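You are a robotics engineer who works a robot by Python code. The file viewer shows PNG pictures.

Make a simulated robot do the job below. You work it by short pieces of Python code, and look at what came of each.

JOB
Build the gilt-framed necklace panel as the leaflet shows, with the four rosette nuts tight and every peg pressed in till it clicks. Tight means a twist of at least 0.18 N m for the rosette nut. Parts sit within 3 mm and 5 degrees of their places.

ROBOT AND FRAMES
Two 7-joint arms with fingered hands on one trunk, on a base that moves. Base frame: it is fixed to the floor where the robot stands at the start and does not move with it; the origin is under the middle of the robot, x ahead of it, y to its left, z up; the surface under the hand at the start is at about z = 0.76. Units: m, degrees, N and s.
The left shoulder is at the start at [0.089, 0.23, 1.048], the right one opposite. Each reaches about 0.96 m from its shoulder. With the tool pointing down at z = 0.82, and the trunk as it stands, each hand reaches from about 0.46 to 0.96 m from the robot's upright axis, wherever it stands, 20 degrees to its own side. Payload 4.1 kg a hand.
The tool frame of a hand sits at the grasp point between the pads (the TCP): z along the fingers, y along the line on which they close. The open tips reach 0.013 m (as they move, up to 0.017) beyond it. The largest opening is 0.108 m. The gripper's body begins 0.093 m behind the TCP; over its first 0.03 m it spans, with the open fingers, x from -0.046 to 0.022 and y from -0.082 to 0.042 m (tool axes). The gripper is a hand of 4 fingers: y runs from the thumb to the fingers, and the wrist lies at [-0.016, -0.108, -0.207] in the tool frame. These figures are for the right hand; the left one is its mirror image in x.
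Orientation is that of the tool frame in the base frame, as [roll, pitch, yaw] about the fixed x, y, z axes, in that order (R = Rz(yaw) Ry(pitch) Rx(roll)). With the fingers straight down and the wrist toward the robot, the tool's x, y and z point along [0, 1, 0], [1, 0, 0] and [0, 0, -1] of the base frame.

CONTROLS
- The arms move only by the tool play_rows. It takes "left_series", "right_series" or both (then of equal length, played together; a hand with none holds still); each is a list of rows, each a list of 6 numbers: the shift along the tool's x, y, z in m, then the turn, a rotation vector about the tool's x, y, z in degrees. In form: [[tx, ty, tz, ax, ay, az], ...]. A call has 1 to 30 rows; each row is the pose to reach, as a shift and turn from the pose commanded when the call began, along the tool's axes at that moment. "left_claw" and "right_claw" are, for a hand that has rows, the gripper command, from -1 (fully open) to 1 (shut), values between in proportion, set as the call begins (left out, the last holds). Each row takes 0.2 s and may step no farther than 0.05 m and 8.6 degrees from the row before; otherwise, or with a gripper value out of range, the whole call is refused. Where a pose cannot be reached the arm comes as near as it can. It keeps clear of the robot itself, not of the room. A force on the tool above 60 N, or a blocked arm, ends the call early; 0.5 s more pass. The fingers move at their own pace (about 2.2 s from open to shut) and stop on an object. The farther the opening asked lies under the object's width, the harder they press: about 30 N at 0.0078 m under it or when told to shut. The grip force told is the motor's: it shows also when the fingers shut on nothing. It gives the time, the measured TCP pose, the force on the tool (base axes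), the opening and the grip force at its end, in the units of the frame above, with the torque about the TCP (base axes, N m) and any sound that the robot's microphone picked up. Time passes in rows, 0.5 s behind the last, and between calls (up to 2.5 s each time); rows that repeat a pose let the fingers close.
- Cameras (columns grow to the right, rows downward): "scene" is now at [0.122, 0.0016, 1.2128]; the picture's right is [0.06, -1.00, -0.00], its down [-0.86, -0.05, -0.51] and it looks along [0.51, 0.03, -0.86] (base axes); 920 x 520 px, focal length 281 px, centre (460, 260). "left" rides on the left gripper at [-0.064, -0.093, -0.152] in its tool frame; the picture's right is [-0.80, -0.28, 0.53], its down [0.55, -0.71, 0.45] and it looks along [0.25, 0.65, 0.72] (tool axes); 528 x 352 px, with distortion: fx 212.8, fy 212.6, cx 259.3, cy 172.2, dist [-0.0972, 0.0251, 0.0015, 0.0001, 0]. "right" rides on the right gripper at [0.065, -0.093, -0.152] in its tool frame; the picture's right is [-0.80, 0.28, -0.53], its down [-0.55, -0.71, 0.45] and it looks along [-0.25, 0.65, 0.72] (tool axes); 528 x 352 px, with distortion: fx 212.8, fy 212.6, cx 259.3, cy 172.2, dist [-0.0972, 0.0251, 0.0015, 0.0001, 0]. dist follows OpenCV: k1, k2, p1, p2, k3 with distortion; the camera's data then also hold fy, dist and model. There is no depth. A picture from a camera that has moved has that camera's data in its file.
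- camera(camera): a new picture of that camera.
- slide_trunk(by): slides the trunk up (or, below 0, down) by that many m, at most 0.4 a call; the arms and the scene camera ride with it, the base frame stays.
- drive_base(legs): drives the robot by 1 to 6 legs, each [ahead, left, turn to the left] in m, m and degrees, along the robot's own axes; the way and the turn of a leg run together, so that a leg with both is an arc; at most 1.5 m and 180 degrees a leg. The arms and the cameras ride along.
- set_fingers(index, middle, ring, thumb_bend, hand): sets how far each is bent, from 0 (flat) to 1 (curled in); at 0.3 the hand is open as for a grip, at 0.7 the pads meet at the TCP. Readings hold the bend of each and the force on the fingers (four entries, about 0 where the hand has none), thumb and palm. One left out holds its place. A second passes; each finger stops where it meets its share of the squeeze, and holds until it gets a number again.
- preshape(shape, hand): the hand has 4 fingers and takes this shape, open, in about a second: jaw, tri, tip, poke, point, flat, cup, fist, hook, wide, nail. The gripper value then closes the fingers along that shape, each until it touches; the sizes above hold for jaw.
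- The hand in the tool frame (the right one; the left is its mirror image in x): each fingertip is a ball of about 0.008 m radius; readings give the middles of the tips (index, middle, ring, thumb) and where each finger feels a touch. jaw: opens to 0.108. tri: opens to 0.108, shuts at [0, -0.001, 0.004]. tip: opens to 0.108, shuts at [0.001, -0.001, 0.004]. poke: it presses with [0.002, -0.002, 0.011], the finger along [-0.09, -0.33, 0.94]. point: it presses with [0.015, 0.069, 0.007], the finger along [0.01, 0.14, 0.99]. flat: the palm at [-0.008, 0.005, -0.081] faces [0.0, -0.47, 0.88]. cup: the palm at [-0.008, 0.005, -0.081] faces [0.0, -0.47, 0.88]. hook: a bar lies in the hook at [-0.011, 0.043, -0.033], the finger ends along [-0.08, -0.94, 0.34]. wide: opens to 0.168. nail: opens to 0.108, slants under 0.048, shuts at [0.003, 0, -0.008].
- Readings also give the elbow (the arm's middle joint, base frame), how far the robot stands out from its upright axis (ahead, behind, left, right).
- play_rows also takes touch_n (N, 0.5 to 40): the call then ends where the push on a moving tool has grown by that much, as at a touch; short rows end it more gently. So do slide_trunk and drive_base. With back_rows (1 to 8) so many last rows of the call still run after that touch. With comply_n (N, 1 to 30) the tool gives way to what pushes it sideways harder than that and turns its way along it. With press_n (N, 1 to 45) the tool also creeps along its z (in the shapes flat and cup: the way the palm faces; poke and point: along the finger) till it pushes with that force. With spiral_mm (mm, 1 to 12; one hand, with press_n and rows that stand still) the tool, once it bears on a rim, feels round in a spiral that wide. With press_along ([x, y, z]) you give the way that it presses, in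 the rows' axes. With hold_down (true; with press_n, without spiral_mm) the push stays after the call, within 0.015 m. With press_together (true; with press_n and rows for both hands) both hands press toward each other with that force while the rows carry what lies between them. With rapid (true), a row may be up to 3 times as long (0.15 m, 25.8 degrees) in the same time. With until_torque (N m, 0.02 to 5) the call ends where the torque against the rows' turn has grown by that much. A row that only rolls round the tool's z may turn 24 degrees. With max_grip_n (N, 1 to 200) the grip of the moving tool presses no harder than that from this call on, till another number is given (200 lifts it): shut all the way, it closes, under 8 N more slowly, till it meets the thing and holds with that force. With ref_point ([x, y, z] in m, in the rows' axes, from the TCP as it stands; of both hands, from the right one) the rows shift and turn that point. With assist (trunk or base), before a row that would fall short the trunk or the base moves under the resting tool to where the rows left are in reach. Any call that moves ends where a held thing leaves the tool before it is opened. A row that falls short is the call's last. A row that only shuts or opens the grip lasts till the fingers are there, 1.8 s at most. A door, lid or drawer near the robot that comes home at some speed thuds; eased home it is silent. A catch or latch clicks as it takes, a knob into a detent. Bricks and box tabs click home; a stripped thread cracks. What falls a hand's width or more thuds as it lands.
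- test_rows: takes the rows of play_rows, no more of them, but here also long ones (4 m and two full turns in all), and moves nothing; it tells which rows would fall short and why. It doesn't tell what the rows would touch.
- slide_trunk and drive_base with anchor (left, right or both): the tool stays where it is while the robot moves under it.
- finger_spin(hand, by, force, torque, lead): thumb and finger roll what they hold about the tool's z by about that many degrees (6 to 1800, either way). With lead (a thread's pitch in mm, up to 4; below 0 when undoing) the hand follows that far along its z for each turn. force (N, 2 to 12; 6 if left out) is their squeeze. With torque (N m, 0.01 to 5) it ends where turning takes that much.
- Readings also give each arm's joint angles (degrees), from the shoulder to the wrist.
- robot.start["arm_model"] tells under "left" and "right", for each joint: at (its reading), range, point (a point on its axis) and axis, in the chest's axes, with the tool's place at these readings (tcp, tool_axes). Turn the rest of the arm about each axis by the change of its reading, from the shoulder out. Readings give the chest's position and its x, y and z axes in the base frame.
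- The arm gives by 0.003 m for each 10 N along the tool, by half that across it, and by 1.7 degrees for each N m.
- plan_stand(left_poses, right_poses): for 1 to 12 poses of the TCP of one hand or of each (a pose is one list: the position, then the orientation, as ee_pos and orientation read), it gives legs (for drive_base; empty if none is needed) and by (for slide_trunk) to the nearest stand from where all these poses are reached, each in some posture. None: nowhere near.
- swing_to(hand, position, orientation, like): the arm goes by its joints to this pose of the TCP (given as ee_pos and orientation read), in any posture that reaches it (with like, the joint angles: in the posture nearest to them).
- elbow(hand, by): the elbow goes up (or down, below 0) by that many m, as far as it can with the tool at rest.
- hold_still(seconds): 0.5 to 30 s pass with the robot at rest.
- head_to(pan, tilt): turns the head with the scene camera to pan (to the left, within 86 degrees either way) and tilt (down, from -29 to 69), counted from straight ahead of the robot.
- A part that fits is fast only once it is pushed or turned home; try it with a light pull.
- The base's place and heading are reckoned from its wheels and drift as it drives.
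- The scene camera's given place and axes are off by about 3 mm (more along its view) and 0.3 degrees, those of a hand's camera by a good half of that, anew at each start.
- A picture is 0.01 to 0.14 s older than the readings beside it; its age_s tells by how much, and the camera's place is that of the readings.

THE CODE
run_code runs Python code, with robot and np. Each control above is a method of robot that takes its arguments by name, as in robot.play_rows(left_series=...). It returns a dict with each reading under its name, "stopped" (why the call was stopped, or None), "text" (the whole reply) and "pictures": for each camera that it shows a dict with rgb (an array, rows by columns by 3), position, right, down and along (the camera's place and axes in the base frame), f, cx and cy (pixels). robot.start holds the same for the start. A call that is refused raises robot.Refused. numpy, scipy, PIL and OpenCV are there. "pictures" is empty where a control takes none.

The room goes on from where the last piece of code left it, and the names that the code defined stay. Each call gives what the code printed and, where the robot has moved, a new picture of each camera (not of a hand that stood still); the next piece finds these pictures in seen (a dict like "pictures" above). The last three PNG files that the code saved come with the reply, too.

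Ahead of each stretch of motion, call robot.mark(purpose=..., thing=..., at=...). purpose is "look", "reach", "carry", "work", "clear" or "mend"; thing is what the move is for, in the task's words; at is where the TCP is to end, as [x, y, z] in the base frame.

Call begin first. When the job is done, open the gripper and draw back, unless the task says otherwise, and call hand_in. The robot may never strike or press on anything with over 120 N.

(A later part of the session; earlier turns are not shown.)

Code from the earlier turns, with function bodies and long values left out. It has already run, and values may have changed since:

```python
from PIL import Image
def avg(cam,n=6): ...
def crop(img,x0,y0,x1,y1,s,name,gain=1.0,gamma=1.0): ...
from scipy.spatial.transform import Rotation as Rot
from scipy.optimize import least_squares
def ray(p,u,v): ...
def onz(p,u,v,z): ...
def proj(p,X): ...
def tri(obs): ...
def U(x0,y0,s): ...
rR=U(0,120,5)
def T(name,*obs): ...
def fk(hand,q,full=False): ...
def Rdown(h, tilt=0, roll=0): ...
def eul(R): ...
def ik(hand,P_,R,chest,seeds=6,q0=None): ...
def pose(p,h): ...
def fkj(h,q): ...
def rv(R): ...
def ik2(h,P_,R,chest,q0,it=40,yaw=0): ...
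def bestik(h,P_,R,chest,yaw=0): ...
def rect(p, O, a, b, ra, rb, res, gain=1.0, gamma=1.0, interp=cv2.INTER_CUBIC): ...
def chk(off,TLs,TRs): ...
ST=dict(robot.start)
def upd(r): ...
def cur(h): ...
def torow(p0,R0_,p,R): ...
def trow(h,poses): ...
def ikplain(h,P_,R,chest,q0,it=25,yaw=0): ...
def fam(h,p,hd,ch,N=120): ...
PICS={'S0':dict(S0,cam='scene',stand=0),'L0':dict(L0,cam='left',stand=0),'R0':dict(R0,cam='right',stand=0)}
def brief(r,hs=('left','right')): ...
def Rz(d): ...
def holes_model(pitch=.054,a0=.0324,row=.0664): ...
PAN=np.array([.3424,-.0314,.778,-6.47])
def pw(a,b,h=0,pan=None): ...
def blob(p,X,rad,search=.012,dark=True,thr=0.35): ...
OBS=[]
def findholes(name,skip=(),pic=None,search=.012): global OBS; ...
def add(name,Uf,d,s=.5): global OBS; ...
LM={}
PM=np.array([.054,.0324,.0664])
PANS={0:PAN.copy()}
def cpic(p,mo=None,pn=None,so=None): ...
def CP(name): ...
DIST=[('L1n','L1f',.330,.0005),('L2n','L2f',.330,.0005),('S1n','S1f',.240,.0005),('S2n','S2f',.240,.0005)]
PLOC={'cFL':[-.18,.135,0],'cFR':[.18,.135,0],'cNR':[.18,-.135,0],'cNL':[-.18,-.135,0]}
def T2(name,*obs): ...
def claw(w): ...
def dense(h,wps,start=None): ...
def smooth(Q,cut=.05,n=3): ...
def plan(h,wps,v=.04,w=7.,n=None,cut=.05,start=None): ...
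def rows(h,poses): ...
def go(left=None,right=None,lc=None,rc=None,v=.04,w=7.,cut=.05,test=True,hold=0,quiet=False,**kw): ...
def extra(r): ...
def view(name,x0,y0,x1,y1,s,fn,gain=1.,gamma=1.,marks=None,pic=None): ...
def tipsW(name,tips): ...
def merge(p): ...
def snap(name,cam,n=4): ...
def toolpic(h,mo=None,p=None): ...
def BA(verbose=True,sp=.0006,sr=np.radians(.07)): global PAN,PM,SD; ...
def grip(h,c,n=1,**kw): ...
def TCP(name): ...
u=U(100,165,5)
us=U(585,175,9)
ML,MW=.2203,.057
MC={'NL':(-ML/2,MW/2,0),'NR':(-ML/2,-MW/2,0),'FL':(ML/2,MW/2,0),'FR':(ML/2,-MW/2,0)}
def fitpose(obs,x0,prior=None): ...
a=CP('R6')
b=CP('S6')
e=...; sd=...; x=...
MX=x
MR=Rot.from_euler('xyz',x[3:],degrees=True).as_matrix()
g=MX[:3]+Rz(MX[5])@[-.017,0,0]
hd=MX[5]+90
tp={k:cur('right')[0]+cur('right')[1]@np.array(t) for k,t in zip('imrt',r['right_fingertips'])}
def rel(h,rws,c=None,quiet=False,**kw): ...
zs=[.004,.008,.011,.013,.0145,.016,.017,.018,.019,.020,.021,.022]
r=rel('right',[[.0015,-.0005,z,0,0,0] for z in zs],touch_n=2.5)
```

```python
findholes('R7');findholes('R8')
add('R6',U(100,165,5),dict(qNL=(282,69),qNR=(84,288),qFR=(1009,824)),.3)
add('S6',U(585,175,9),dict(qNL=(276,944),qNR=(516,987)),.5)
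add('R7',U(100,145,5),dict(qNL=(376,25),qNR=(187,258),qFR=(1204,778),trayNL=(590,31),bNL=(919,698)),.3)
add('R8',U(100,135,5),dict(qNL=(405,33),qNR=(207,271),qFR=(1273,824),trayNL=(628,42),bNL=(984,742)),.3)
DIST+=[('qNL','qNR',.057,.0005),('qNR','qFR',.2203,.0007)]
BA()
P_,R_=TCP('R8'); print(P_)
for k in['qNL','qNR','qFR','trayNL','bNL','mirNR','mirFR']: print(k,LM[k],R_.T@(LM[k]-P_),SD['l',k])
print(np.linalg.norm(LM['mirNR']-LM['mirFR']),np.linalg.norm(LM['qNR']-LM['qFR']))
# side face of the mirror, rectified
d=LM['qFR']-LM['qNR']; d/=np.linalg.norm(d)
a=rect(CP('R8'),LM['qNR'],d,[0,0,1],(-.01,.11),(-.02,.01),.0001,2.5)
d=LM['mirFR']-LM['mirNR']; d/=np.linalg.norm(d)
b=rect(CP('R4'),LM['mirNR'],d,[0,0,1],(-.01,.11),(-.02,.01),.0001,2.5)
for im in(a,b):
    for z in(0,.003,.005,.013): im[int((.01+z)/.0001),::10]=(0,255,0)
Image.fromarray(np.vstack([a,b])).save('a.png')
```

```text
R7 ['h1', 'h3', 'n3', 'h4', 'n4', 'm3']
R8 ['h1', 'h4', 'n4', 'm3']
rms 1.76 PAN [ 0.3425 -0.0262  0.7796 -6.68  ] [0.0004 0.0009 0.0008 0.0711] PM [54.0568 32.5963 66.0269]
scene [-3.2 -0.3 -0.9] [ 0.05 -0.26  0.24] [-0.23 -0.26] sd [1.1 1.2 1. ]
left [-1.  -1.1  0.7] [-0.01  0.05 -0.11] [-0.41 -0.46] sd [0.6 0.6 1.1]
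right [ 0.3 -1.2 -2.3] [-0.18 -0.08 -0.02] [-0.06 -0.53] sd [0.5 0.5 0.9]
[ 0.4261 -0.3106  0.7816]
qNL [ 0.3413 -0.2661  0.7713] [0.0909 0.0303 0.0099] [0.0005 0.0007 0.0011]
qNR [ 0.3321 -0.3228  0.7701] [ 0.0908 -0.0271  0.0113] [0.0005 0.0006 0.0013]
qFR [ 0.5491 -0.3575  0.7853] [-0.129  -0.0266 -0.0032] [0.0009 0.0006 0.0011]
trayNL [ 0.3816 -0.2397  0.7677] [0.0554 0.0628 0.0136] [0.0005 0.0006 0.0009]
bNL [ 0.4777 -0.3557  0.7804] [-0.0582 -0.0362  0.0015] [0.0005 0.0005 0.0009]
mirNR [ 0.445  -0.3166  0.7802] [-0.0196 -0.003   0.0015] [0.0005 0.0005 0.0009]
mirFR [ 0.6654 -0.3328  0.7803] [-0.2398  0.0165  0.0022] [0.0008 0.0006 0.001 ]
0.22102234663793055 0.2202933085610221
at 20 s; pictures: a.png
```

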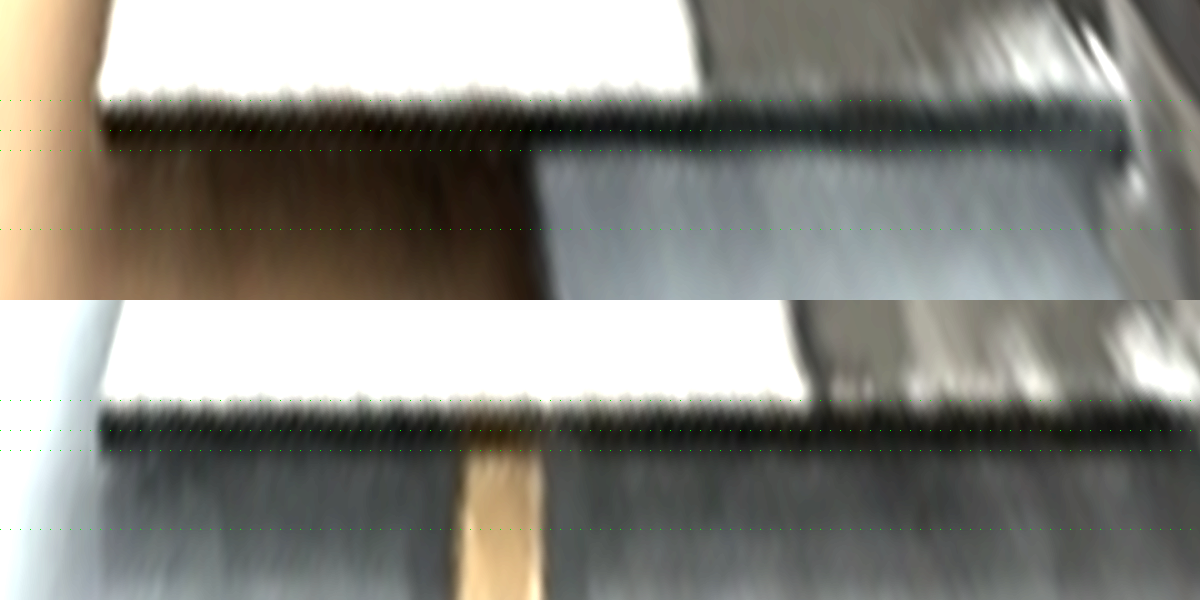

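```python
def resid(o):
    HM=holes_model(*PM); pan=PANS[PICS[o[0]]['epoch']]
    X=pw(*HM[o[1]],pan=pan) if o[1] in HM else pw(*PLOC[o[1]],pan=pan) if o[1] in PLOC else LM[o[1]]
    return proj(CP(o[0]),X)-o[2:4]
def clean(th=1.6):
    global OBS
    bad=[o for o in OBS if np.linalg.norm(resid(o))>max(th,4*o[4])]
    for o in bad: print('drop',o[:2],resid(o).round(1))
    OBS=[o for o in OBS if o not in bad]
clean(); BA()
P_,R_=TCP('R8'); print(P_)
for k in['qNL','qNR','qFR','trayNL','bNL']: print(k,LM[k],R_.T@(LM[k]-P_),SD['l',k])
a=R_.T@(LM['qNR']-P_); b=R_.T@(LM['qFR']-P_)
for x in(.01,-.004,-.01): print(x,np.interp(x,[b[0],a[0]],[b[2],a[2]]))
```

```text
drop ('R7', 'h1') [-5.5  3.5]
drop ('R8', 'h1') [-5.5  2.9]
rms 0.48 PAN [ 0.3424 -0.0267  0.7804 -6.6622] [0.0004 0.0009 0.0008 0.071 ] PM [54.0091 32.5715 66.0296]
scene [-2.5 -0.3 -1.4] [ 0.07 -0.27  0.24] [-0.22 -0.23] sd [1.1 1.2 1. ]
left [-1.  -1.1  0.1] [ 0.01  0.03 -0.14] [-0.4  -0.38] sd [0.6 0.6 1.1]
right [-0.4 -0.4 -3.2] [-0.02  0.08 -0.02] [-0.26 -0.51] sd [0.5 0.5 0.8]
[ 0.4262 -0.3106  0.7816]
qNL [ 0.3413 -0.2668  0.7717] [0.0909 0.0296 0.0095] [0.0005 0.0007 0.0011]
qNR [ 0.3321 -0.3234  0.7702] [ 0.0909 -0.0278  0.011 ] [0.0005 0.0006 0.0013]
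qFR [ 0.5491 -0.3582  0.7858] [-0.1289 -0.0273 -0.0037] [0.0009 0.0006 0.0011]
trayNL [ 0.3816 -0.2402  0.7682] [0.0554 0.0623 0.0132] [0.0005 0.0006 0.0009]
bNL [ 0.4777 -0.3563  0.7806] [-0.0581 -0.0369  0.0011] [0.0005 0.0005 0.0009]
0.01 0.00556291092040914
-0.004 0.004628266380814719
-0.01 0.004227704435274255
at 20 s; pictures: none, as the robot has not moved
```

```python
r=rel('right',[[0,.001,z,0,0,0] for z in(.001,.002,.003,.003)],c=claw(.063))
```

```text
t=21.7 stopped=None
 right: p=[0.4269, -0.308, 0.7804] o=[179.8, 0.3, 170.7] F=[0.6, 0.7, 6.3] T=[0.12, 0.04, -0.04] w=0.0557 g=3.9 q=[13.7, 56.5, -9.4, 109.6, 90.3, -82.2, -52.3]
  >> right joints allow a turn about the tool's z of: [180.0, -160.0]
  tips [[0.0091, 0.0364, 0.0038], [-0.0089, 0.0362, 0.0045], [-0.0272, -0.0071, -0.0635], [-0.0042, -0.035, 0.0024]] [6.7, 2.8, 0.0, 0.0, 6.9, 0.0]
at 22 s; pictures: scene, right
```

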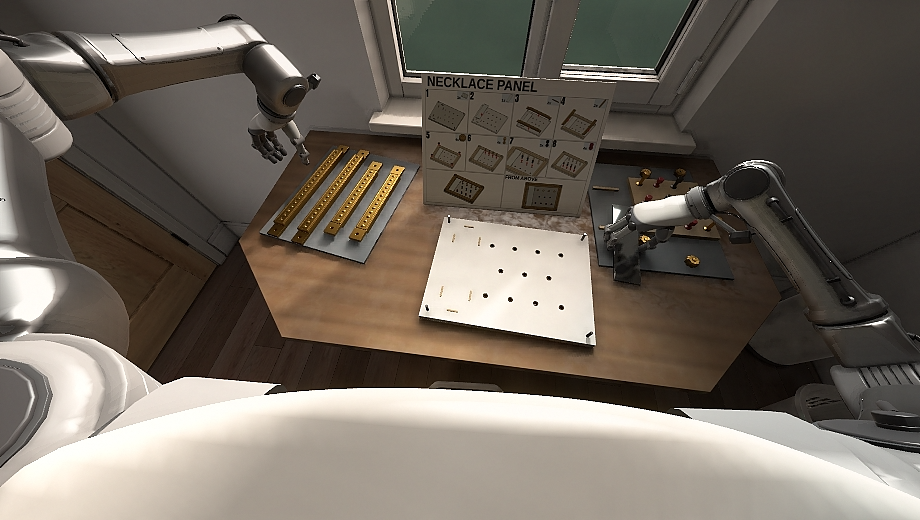

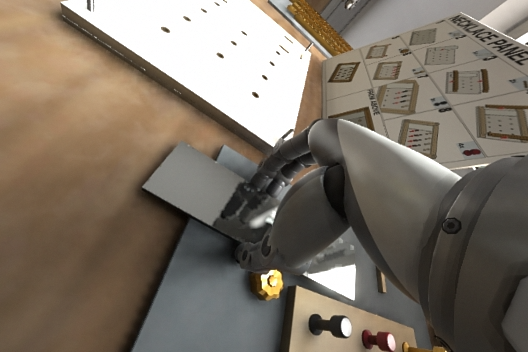

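```python
r=rel('right',[[0,0,0,-a,0,0] for a in(.8,1.6,2.4,2.4)],ref_point=[0,.036,.004])
snap('R9','right')
view('R9',100,135,360,342,5,'a.png',1.5,marks={k:LM[k] for k in['qNL','qNR','qFR','nut1']})
```

```text
t=22.6 stopped=None
 right: p=[0.4264, -0.3088, 0.7813] o=[178.2, 0.1, 170.7] F=[-1.1, 2.2, 11.6] T=[-0.42, 0.07, -0.02] w=0.0557 g=1.0 q=[13.4, 56.2, -8.5, 108.7, 91.9, -82.0, -53.7]
  >> right joints allow a turn about the tool's z of: [180.0, -150.0]
  tips [[0.0103, 0.0354, 0.0036], [-0.0088, 0.0347, 0.004], [-0.0269, -0.0079, -0.0623], [-0.0024, -0.0363, 0.0022]] [1.0, 1.1, 0.0, 0.0, 14.1, 0.0]
at 23 s; pictures: scene, a.png
```

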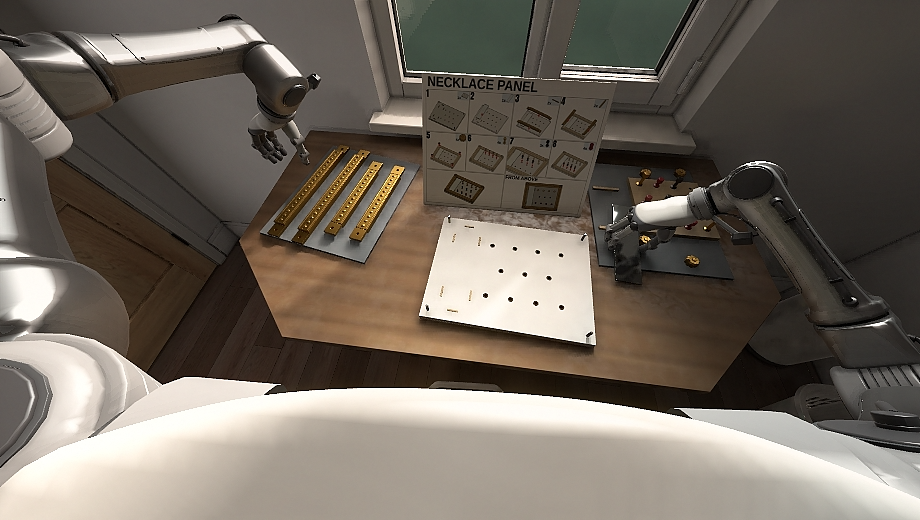

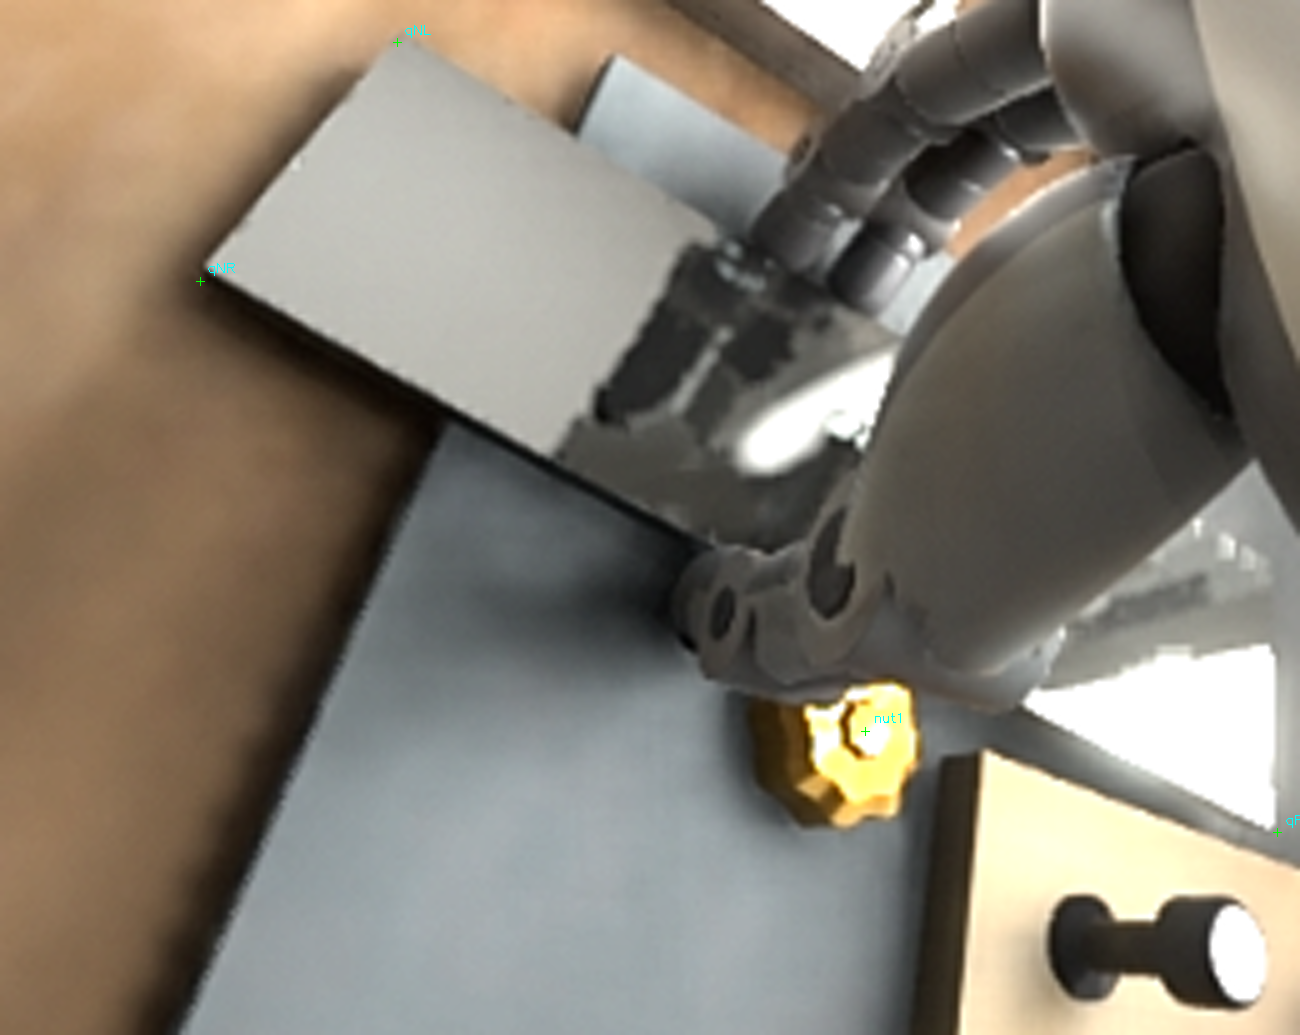

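```python
r=rel('right',[[0,0,0,a,0,0] for a in(.6,1.2,1.2)],ref_point=[0,0,.004])
r=rel('right',[[0,0,0,0,0,0]]*2,c=1.0,max_grip_n=12)
r=rel('right',[[0,y,-z,0,0,0] for y,z in((0,.002),(0,.005),(.001,.009),(.003,.012),(.004,.013))])
snap('R10','right')
view('R10',100,135,360,342,5,'a.png',1.5)
```

```text
t=23.3 stopped=None
 right: p=[0.4265, -0.3078, 0.7802] o=[179.3, 0.2, 170.7] F=[-0.5, 2.6, 9.5] T=[-0.23, 0.01, -0.07] w=0.0557 g=0.7 q=[13.6, 56.4, -9.2, 109.2, 90.8, -82.1, -52.8]
  >> right joints allow a turn about the tool's z of: [180.0, -150.0]
  tips [[0.0103, 0.0354, 0.0036], [-0.0088, 0.0347, 0.004], [-0.0269, -0.0079, -0.0623], [-0.0024, -0.0363, 0.0022]] [1.7, 1.8, 0.1, 0.0, 10.6, 0.0]
t=24.4 stopped=None
 right: p=[0.4273, -0.3086, 0.7809] o=[179.4, 0.2, 170.7] F=[-0.7, 0.3, 11.0] T=[-0.38, 0.1, -0.02] w=0.0531 g=11.9 q=[13.7, 56.4, -9.2, 109.2, 90.8, -82.1, -52.8]
  >> right joints allow a turn about the tool's z of: [180.0, -150.0]
  tips [[0.0091, 0.0345, 0.0051], [-0.0101, 0.0344, 0.004], [-0.028, -0.0058, -0.0691], [-0.0028, -0.0347, 0.0034]] [6.3, 5.9, 0.0, 0.0, 21.6, 0.1]
t=25.9 stopped=None
 right: p=[0.4258, -0.3059, 0.7896] o=[178.8, 0.0, 170.8] F=[0.0, 0.2, -1.9] T=[0.0, 0.03, -0.01] w=0.0513 g=12.0 q=[13.8, 56.8, -8.6, 110.2, 91.7, -82.4, -51.7]
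  >> right joints allow a turn about the tool's z of: [180.0, -160.0]
  tips [[0.0103, 0.0324, 0.0058], [-0.0088, 0.0341, 0.0041], [-0.0285, -0.0049, -0.071], [-0.0026, -0.0366, 0.0032]] [5.3, 5.4, 0.1, 0.0, 10.4, 0.1]
at 26 s; pictures: scene, right, a.png
```

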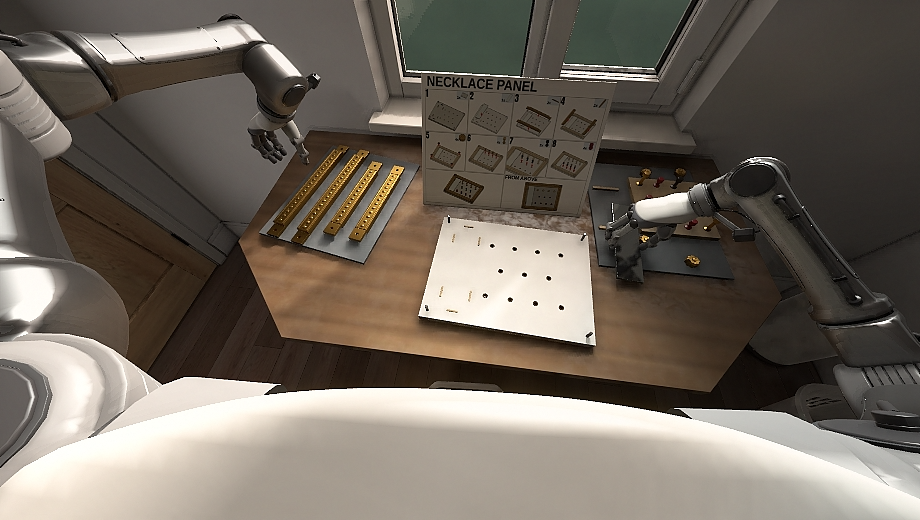

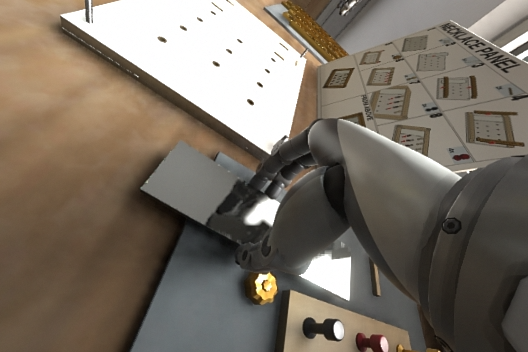

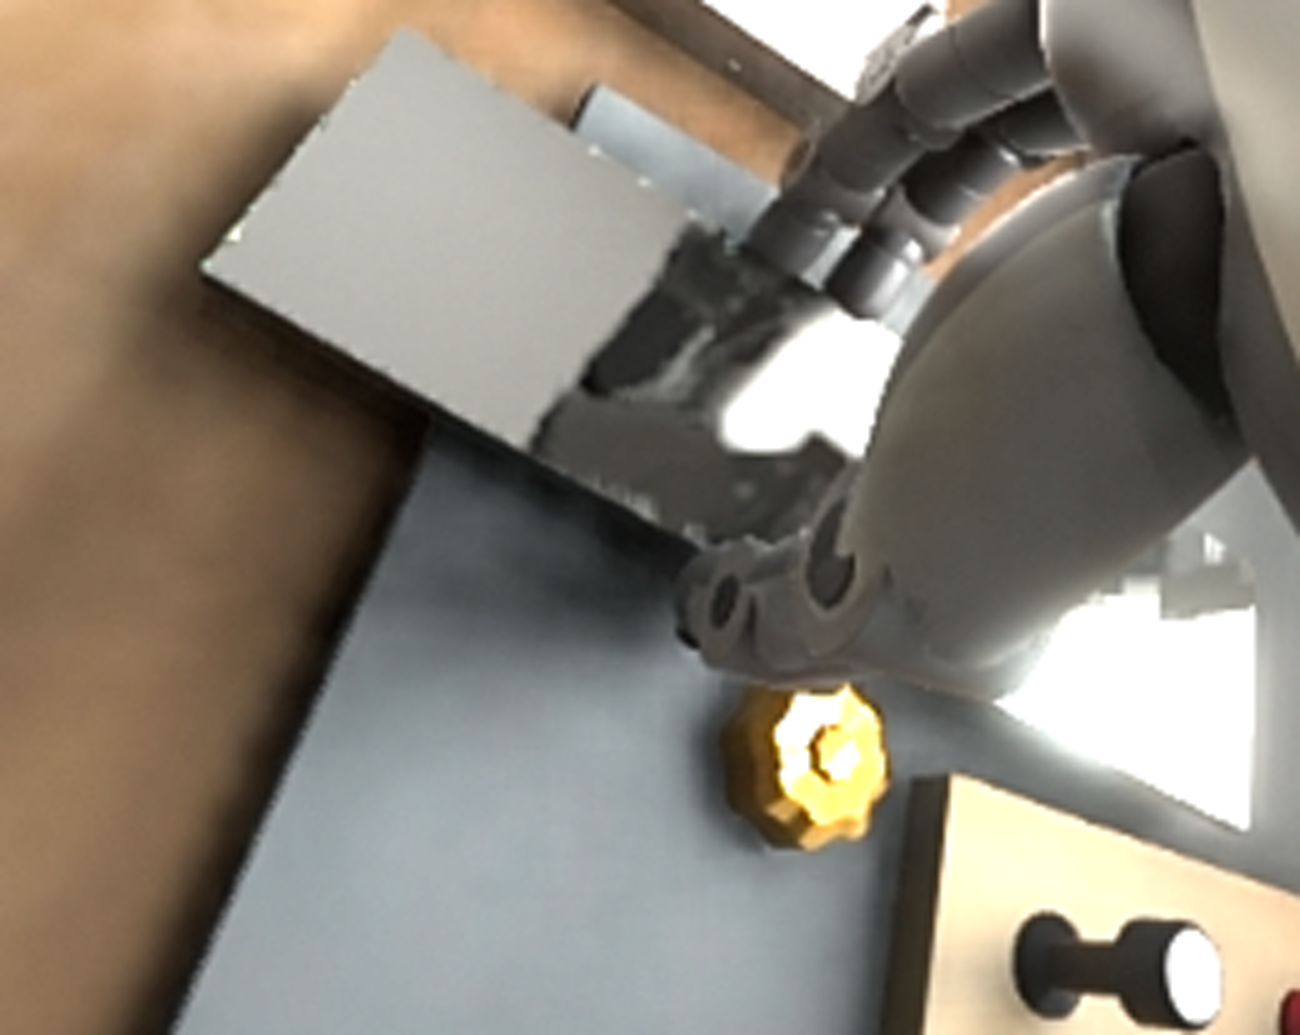

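```python
u=U(100,135,5); tp=toolpic('right')
MCt={'NL':(ML/2,MW/2,0),'NR':(ML/2,-MW/2,0),'FL':(-ML/2,MW/2,0),'FR':(-ML/2,-MW/2,0)}
def mfit(d):
    x,sd,e=fitpose([(tp,MCt[k],u(*v),.3) for k,v in d.items()],np.array([-.019,0,.003,0,-4,0.]),np.array([.01,.01,.01,10,10,10]))
    R=Rot.from_euler('xyz',x[3:],degrees=True).as_matrix(); print(x,sd)
    for X in[(.028,.0285,0),(.009,.0285,0),(.016,-.0285,0)]: print('   ',x[:3]+R@X)
    return x
mfit(dict(NL=(405,33),NR=(207,271),FR=(1273,824)))
mfit(dict(NL=(408,34),NR=(204,265),FR=(1274,827)))
mfit(dict(NL=(404,26),NR=(201,266),FR=(1250,829)))
a=view('R9',215,145,295,275,8,None,2.5);b=view('R10',215,145,295,275,8,None,2.5)
Image.fromarray(np.hstack([a,b])).save('a.png')
```

```text
[-0.0186  0.0013  0.0033 -2.4177 -4.3931  0.0971] [0.0024 0.0023 0.0024 7.4892 4.6605 1.9237]
    [0.0093 0.0298 0.0042]
    [-0.0096  0.0298  0.0028]
    [-0.0027 -0.0271  0.0057]
[-0.018   0.0015  0.0036 -2.0243 -5.0468  0.7274] [0.0026 0.0023 0.0024 7.4155 4.7919 2.0028]
    [0.0096 0.0303 0.0051]
    [-0.0093  0.0301  0.0034]
    [-0.0018 -0.0268  0.006 ]
[-0.018   0.0007  0.0048 -3.3084 -2.8226  0.3093] [0.0022 0.0023 0.0024 7.6416 4.566  1.8744]
    [0.0099 0.0293 0.0045]
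    [-0.0091  0.0292  0.0036]
    [-0.0019 -0.0277  0.0072]
at 26 s; pictures: a.png
```

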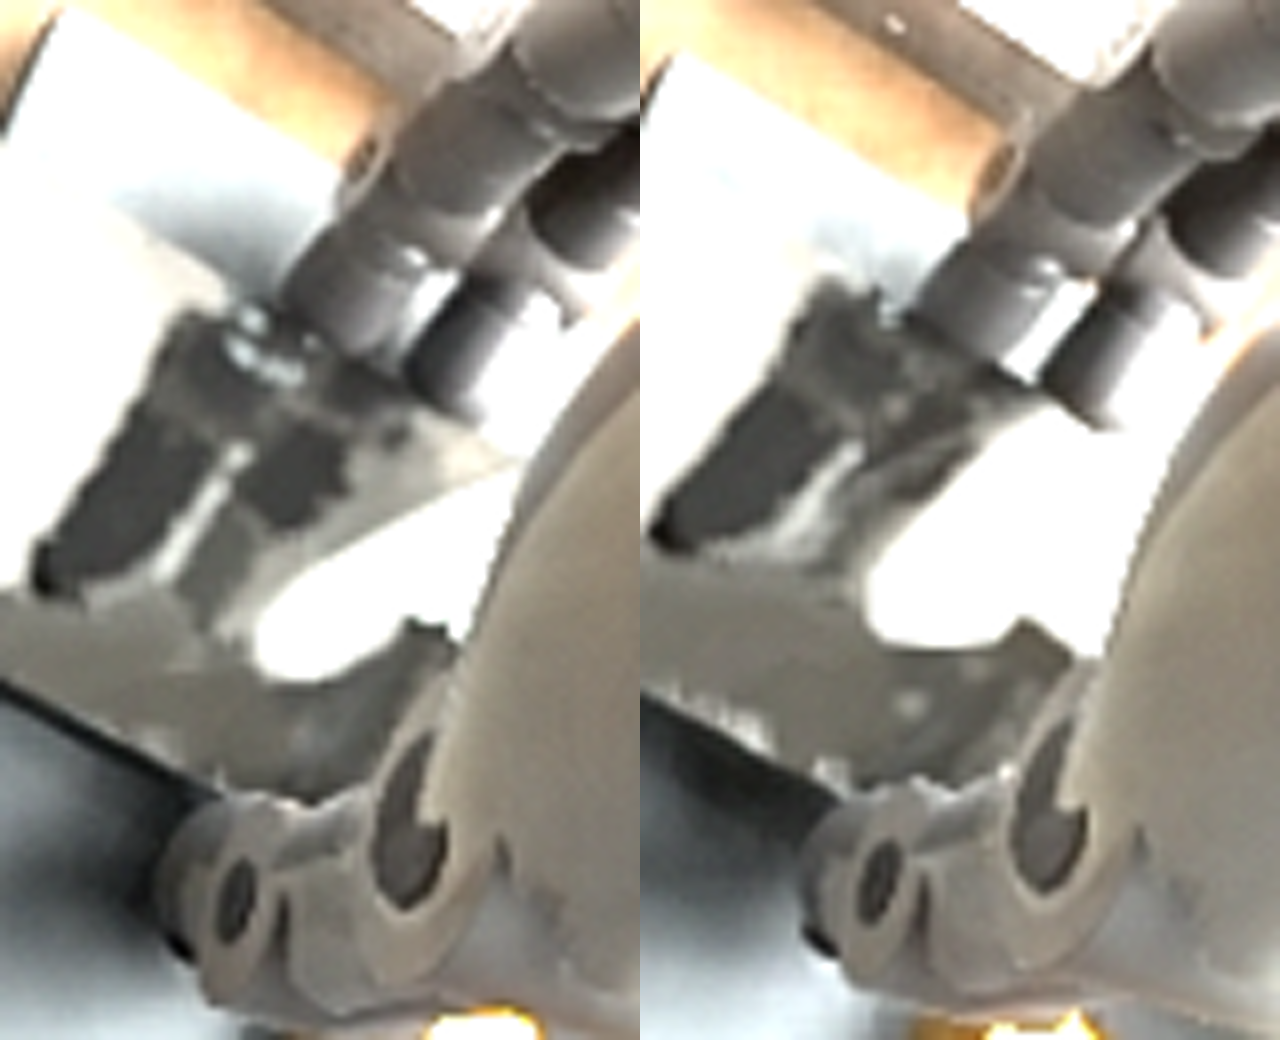

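```python
robot.mark(purpose='mend',thing='mirror strip (back onto its sticks for a deeper grip)',at=[.517,-.295,.786])
Rm=Rdown(85.7,0,2.5); print(Rm@Rot.from_euler('xyz',[-3.3,-2.8,.3],degrees=True).as_matrix())
r=go(right=[([.435,-.301,.794],Rdown(83,-1,1)),([.517,-.295,.794],Rm),([.517,-.295,.788],Rm)],v=.018,cut=.015)
print(r['right_fingertips'],r['right_finger forces'])
```

```text
[[-0.9968  0.0798  0.0098]
 [ 0.0802  0.9952  0.0567]
 [-0.0052  0.0573 -0.9983]]
t=28.0 stopped=None
 right: p=[0.5186, -0.2958, 0.7874] o=[179.8, -2.4, 175.8] F=[0.7, 0.0, -0.7] T=[0.0, 0.01, -0.01] w=0.0514 g=12.0 q=[32.1, 50.3, -17.8, 89.0, 91.3, -89.4, -59.8]
  >> right joints allow a turn about the tool's z of: [280.0, -130.0]
[[0.0103, 0.0324, 0.0058], [-0.0088, 0.0341, 0.0041], [-0.0285, -0.0049, -0.071], [-0.004, -0.035, 0.0037]] [5.4, 5.7, 0.0, 0.0, 10.1, 0.0]
at 28 s; pictures: scene, right
```

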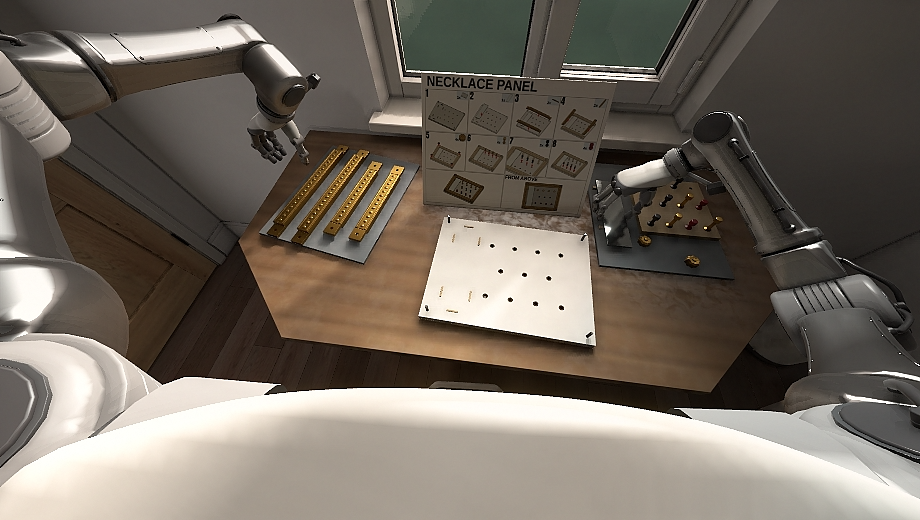

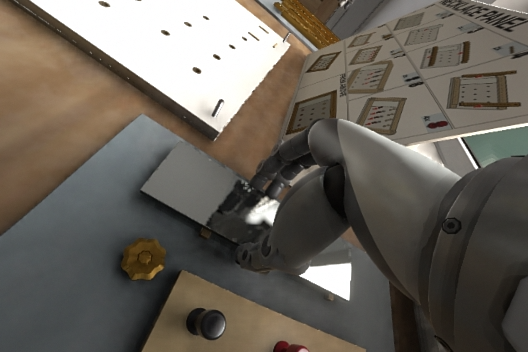

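```python
r=rel('right',[[0,0,.001,0,0,0],[0,0,.0015,0,0,0],[0,0,.0015,0,0,0]],c=claw(.072))
snap('R11','right'); findholes('R11')
view('R11',100,100,360,342,5,'a.png',1.3,marks={k:LM[k] for k in['trayNL','nut1','bNL']})
```

```text
t=29.1 stopped=None
 right: p=[0.5187, -0.295, 0.7871] o=[179.9, -2.4, 175.6] F=[0.5, 0.6, 1.0] T=[0.02, 0.02, -0.01] w=0.0701 g=0.1 q=[32.0, 50.2, -17.8, 88.9, 91.2, -89.2, -59.9]
  >> right joints allow a turn about the tool's z of: [280.0, -130.0]
  tips [[0.0103, 0.0421, 0.0053], [-0.0081, 0.0416, 0.0041], [-0.0269, -0.0077, -0.0673], [-0.0047, -0.0441, 0.0034]] [0.1, 0.0, 0.0, 0.0, 0.0, 0.1]
R11 ['h3', 'h4', 'm3']
at 29 s; pictures: scene, right, a.png
```

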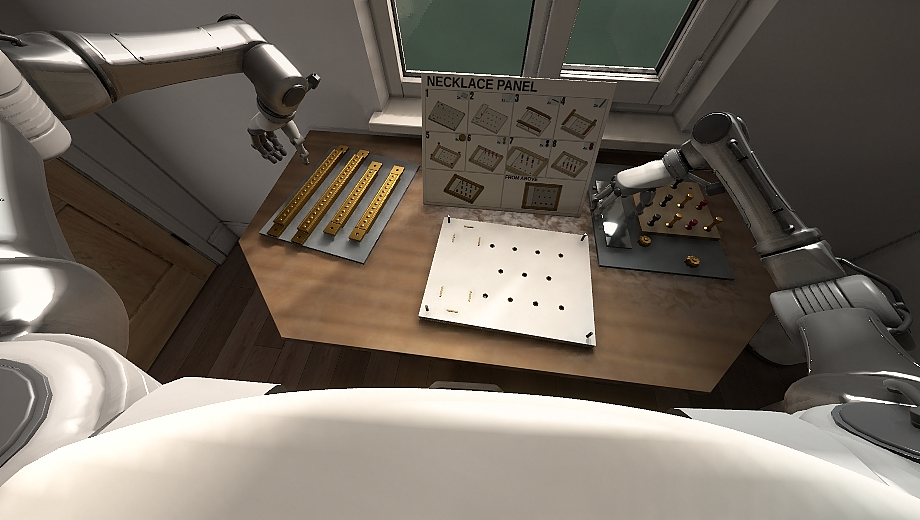

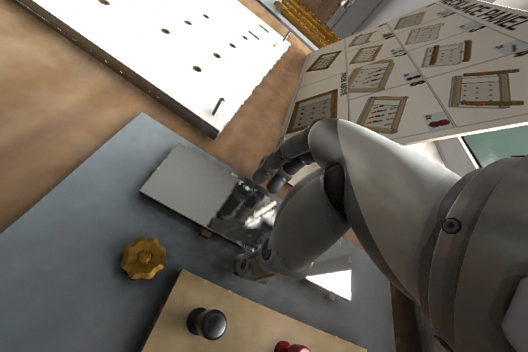

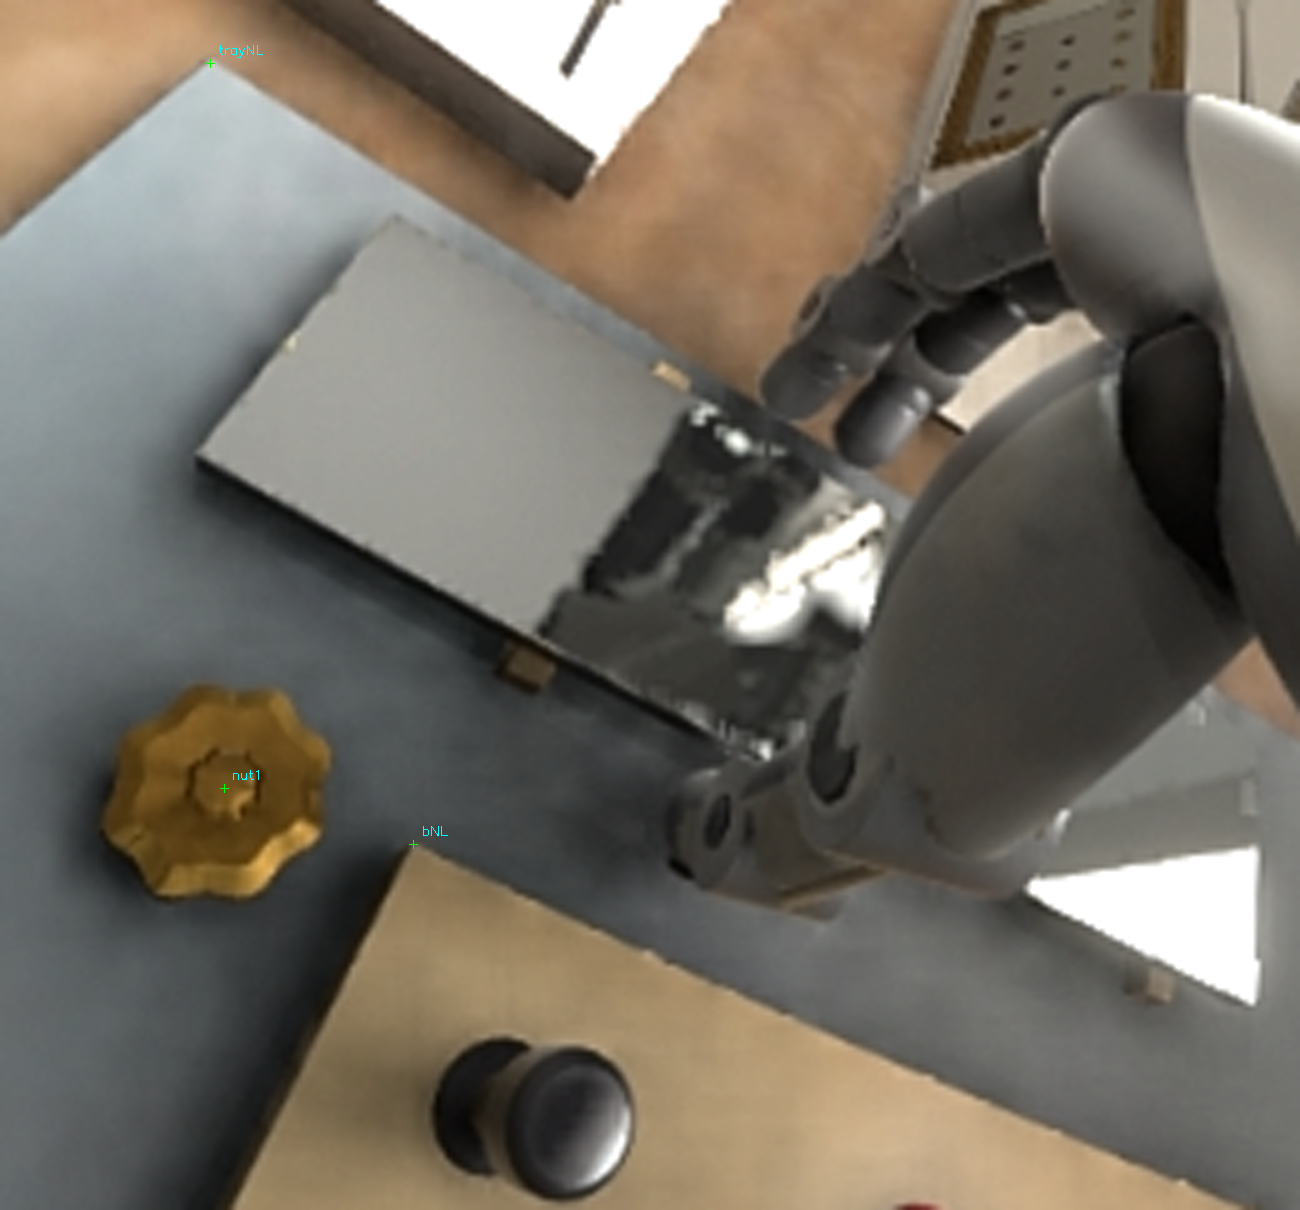

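```python
u=U(100,100,5)
add('R11',u,dict(trayNL=(214,60),nut1=(226,785),bNL=(416,846),k20=(578,1121)),.4); BA(False)
a=CP('R11'); zt=LM['mirNR'][2]
cs={k:onz(a,*u(*v),zt) for k,v in dict(NL=(396,214),NR=(195,455),FR=(1255,1005)).items()}
mc=(cs['NL']+cs['FR'])/2; d=cs['FR']-cs['NR']; mh=np.degrees(np.arctan2(d[1],d[0])); print(mc,mh,np.linalg.norm(d),np.linalg.norm(cs['NL']-cs['NR']))
P_,R_=TCP('R11'); print(P_)
ST['right_ee_pos']=P_.tolist(); ST['right_orientation']=eul(R_)
g=np.array([mc[0]-.0015,mc[1]+.0005,zt+.0016])
r=go(right=[(g,Rdown(mh+90,-1,0))],v=.008,w=2)
print(r['right_finger forces'])
r=rel('right',[[0,0,0,0,0,0]]*2,c=1.0,max_grip_n=13)
snap('R12','right')
view('R12',100,100,360,342,5,'a.png',1.3)
```

```text
[ 0.5368 -0.2971  0.7808] -3.719368449659511 0.22082921157435315 0.05784311021323263
[ 0.5181 -0.2954  0.787 ]
t=30.4 stopped=None
 right: p=[0.5358, -0.2961, 0.7819] o=[179.5, -0.1, 176.2] F=[0.3, 0.4, -0.2] T=[0.05, 0.0, -0.01] w=0.0724 g=0.1 q=[33.3, 49.0, -18.1, 85.9, 90.1, -88.2, -63.3]
  >> right joints allow a turn about the tool's z of: [280.0, -130.0]
[0.0, 0.0, 0.0, 0.0, 0.0, 0.1]
t=31.9 stopped=None
 right: p=[0.5358, -0.2961, 0.7818] o=[179.5, 0.0, 176.1] F=[-0.3, 0.4, 0.9] T=[0.01, 0.03, 0.01] w=0.0523 g=12.8 q=[33.3, 49.1, -18.2, 85.9, 90.1, -88.2, -63.2]
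  >> right joints allow a turn about the tool's z of: [280.0, -130.0]
  tips [[0.0086, 0.0335, 0.0044], [-0.0094, 0.0346, 0.0039], [-0.0267, -0.0082, -0.0635], [-0.0028, -0.0346, 0.0035]] [6.0, 5.9, 0.0, 0.0, 11.8, 0.0]
at 32 s; pictures: scene, right, a.png
```

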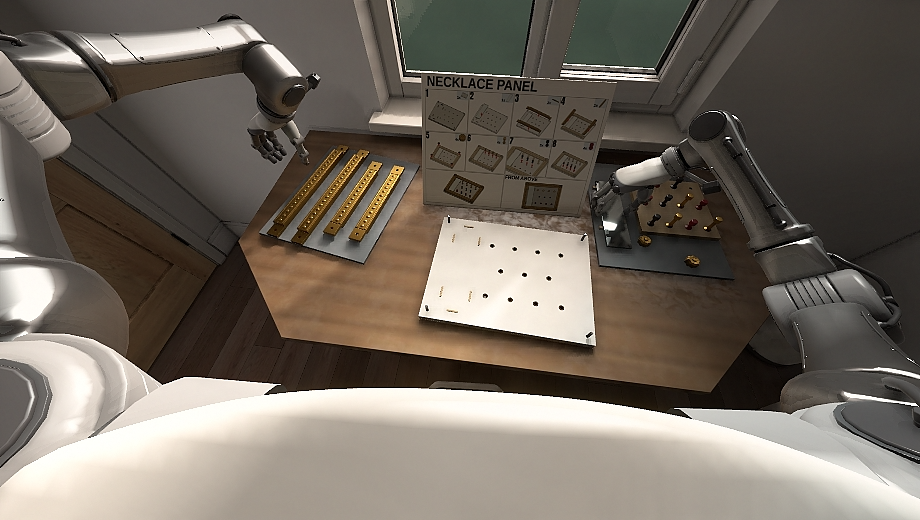

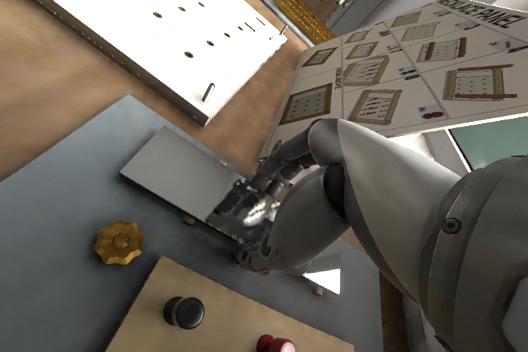

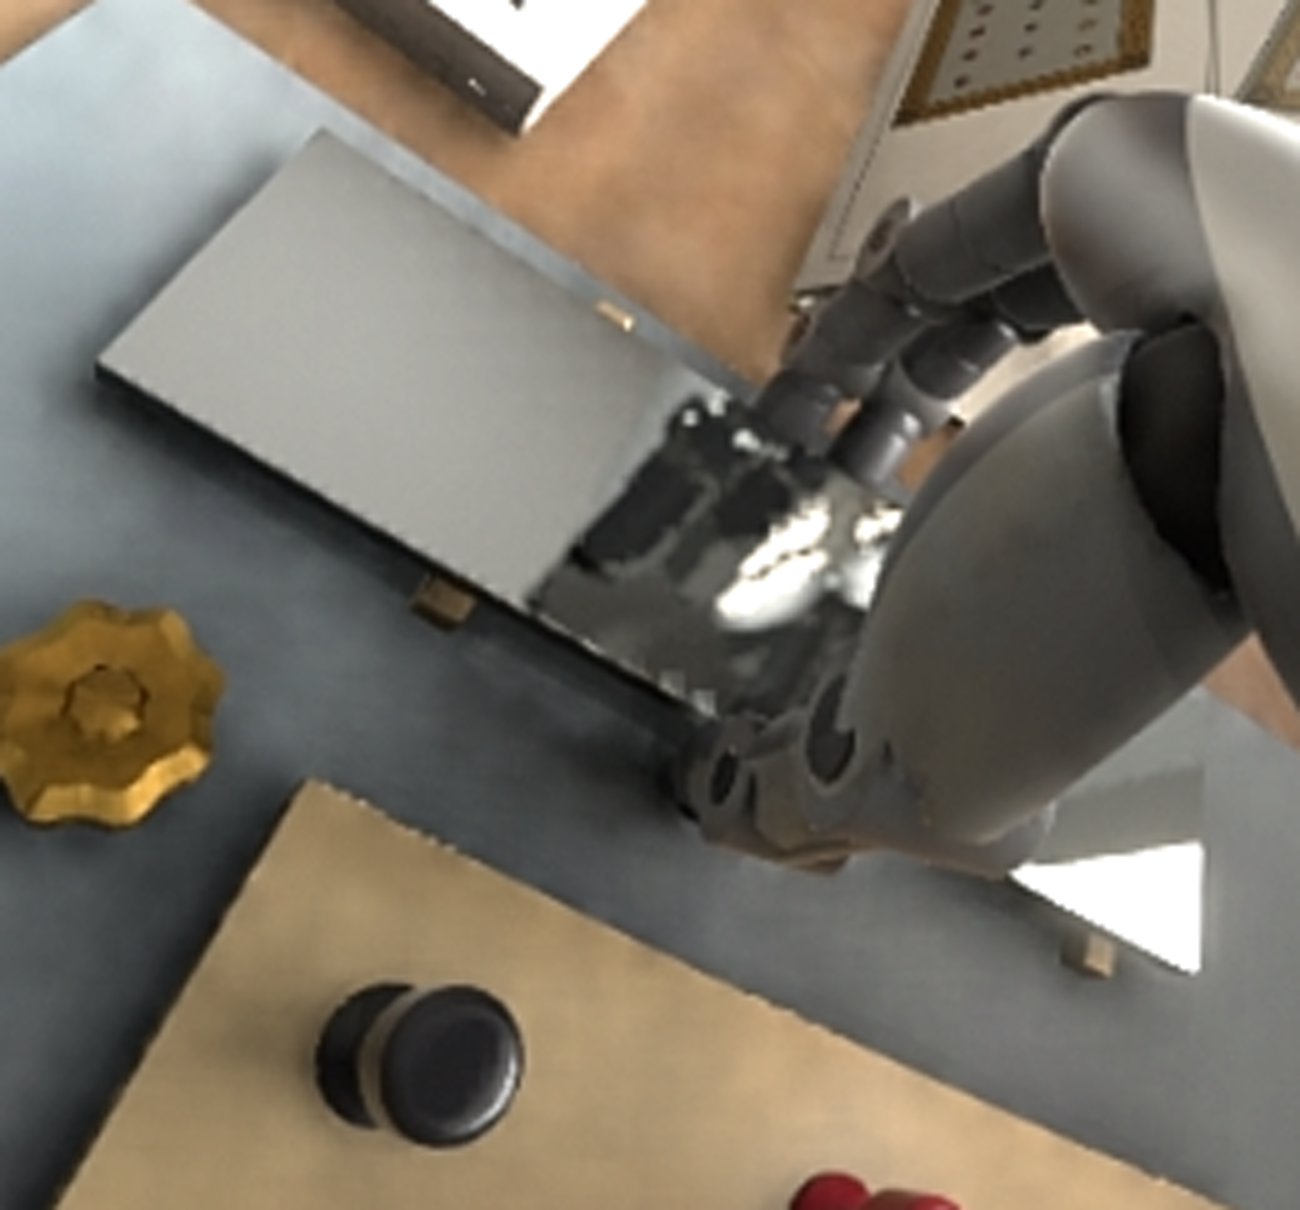

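```python
tgt=pw(-.1125,0,0); hd=PAN[3]+90
robot.mark(purpose='carry',thing='mirror strip',at=[tgt[0],tgt[1],.793])
Rm=Rdown(hd,-.5,0)
r=go(right=[([.534,-.296,.804],Rdown(86,-.5)),([.36,-.29,.822],Rdown(85,-.5)),([.345,-.12,.822],Rm),([tgt[0]-.001,tgt[1],.815],Rm),([tgt[0]-.001,tgt[1],.801],Rm)],v=.028,cut=.03)
print(r['right_fingertips'],r['right_finger forces'])
snap('R13','right');snap('S13','scene')
view('R13',80,90,380,330,4,'a.png')
view('S13',400,190,560,350,7,'b.png')
```

```text
t=37.6 stopped=None
 right: p=[0.3521, 0.0837, 0.804] o=[179.0, -0.3, 173.8] F=[-0.6, -0.3, -0.8] T=[0.02, 0.0, 0.0] w=0.0505 g=13.1 q=[30.3, 24.2, -45.4, 129.5, 51.5, -85.0, -5.2]
  >> right joints allow a turn about the tool's z of: [90.0, -210.0]
[[0.0096, 0.0333, 0.0051], [-0.0086, 0.0331, 0.0038], [-0.0269, -0.0044, -0.0712], [-0.0027, -0.0365, 0.0038]] [6.1, 6.2, 0.1, 0.0, 12.4, 0.1]
at 38 s; pictures: scene, right, a.png, b.png
```

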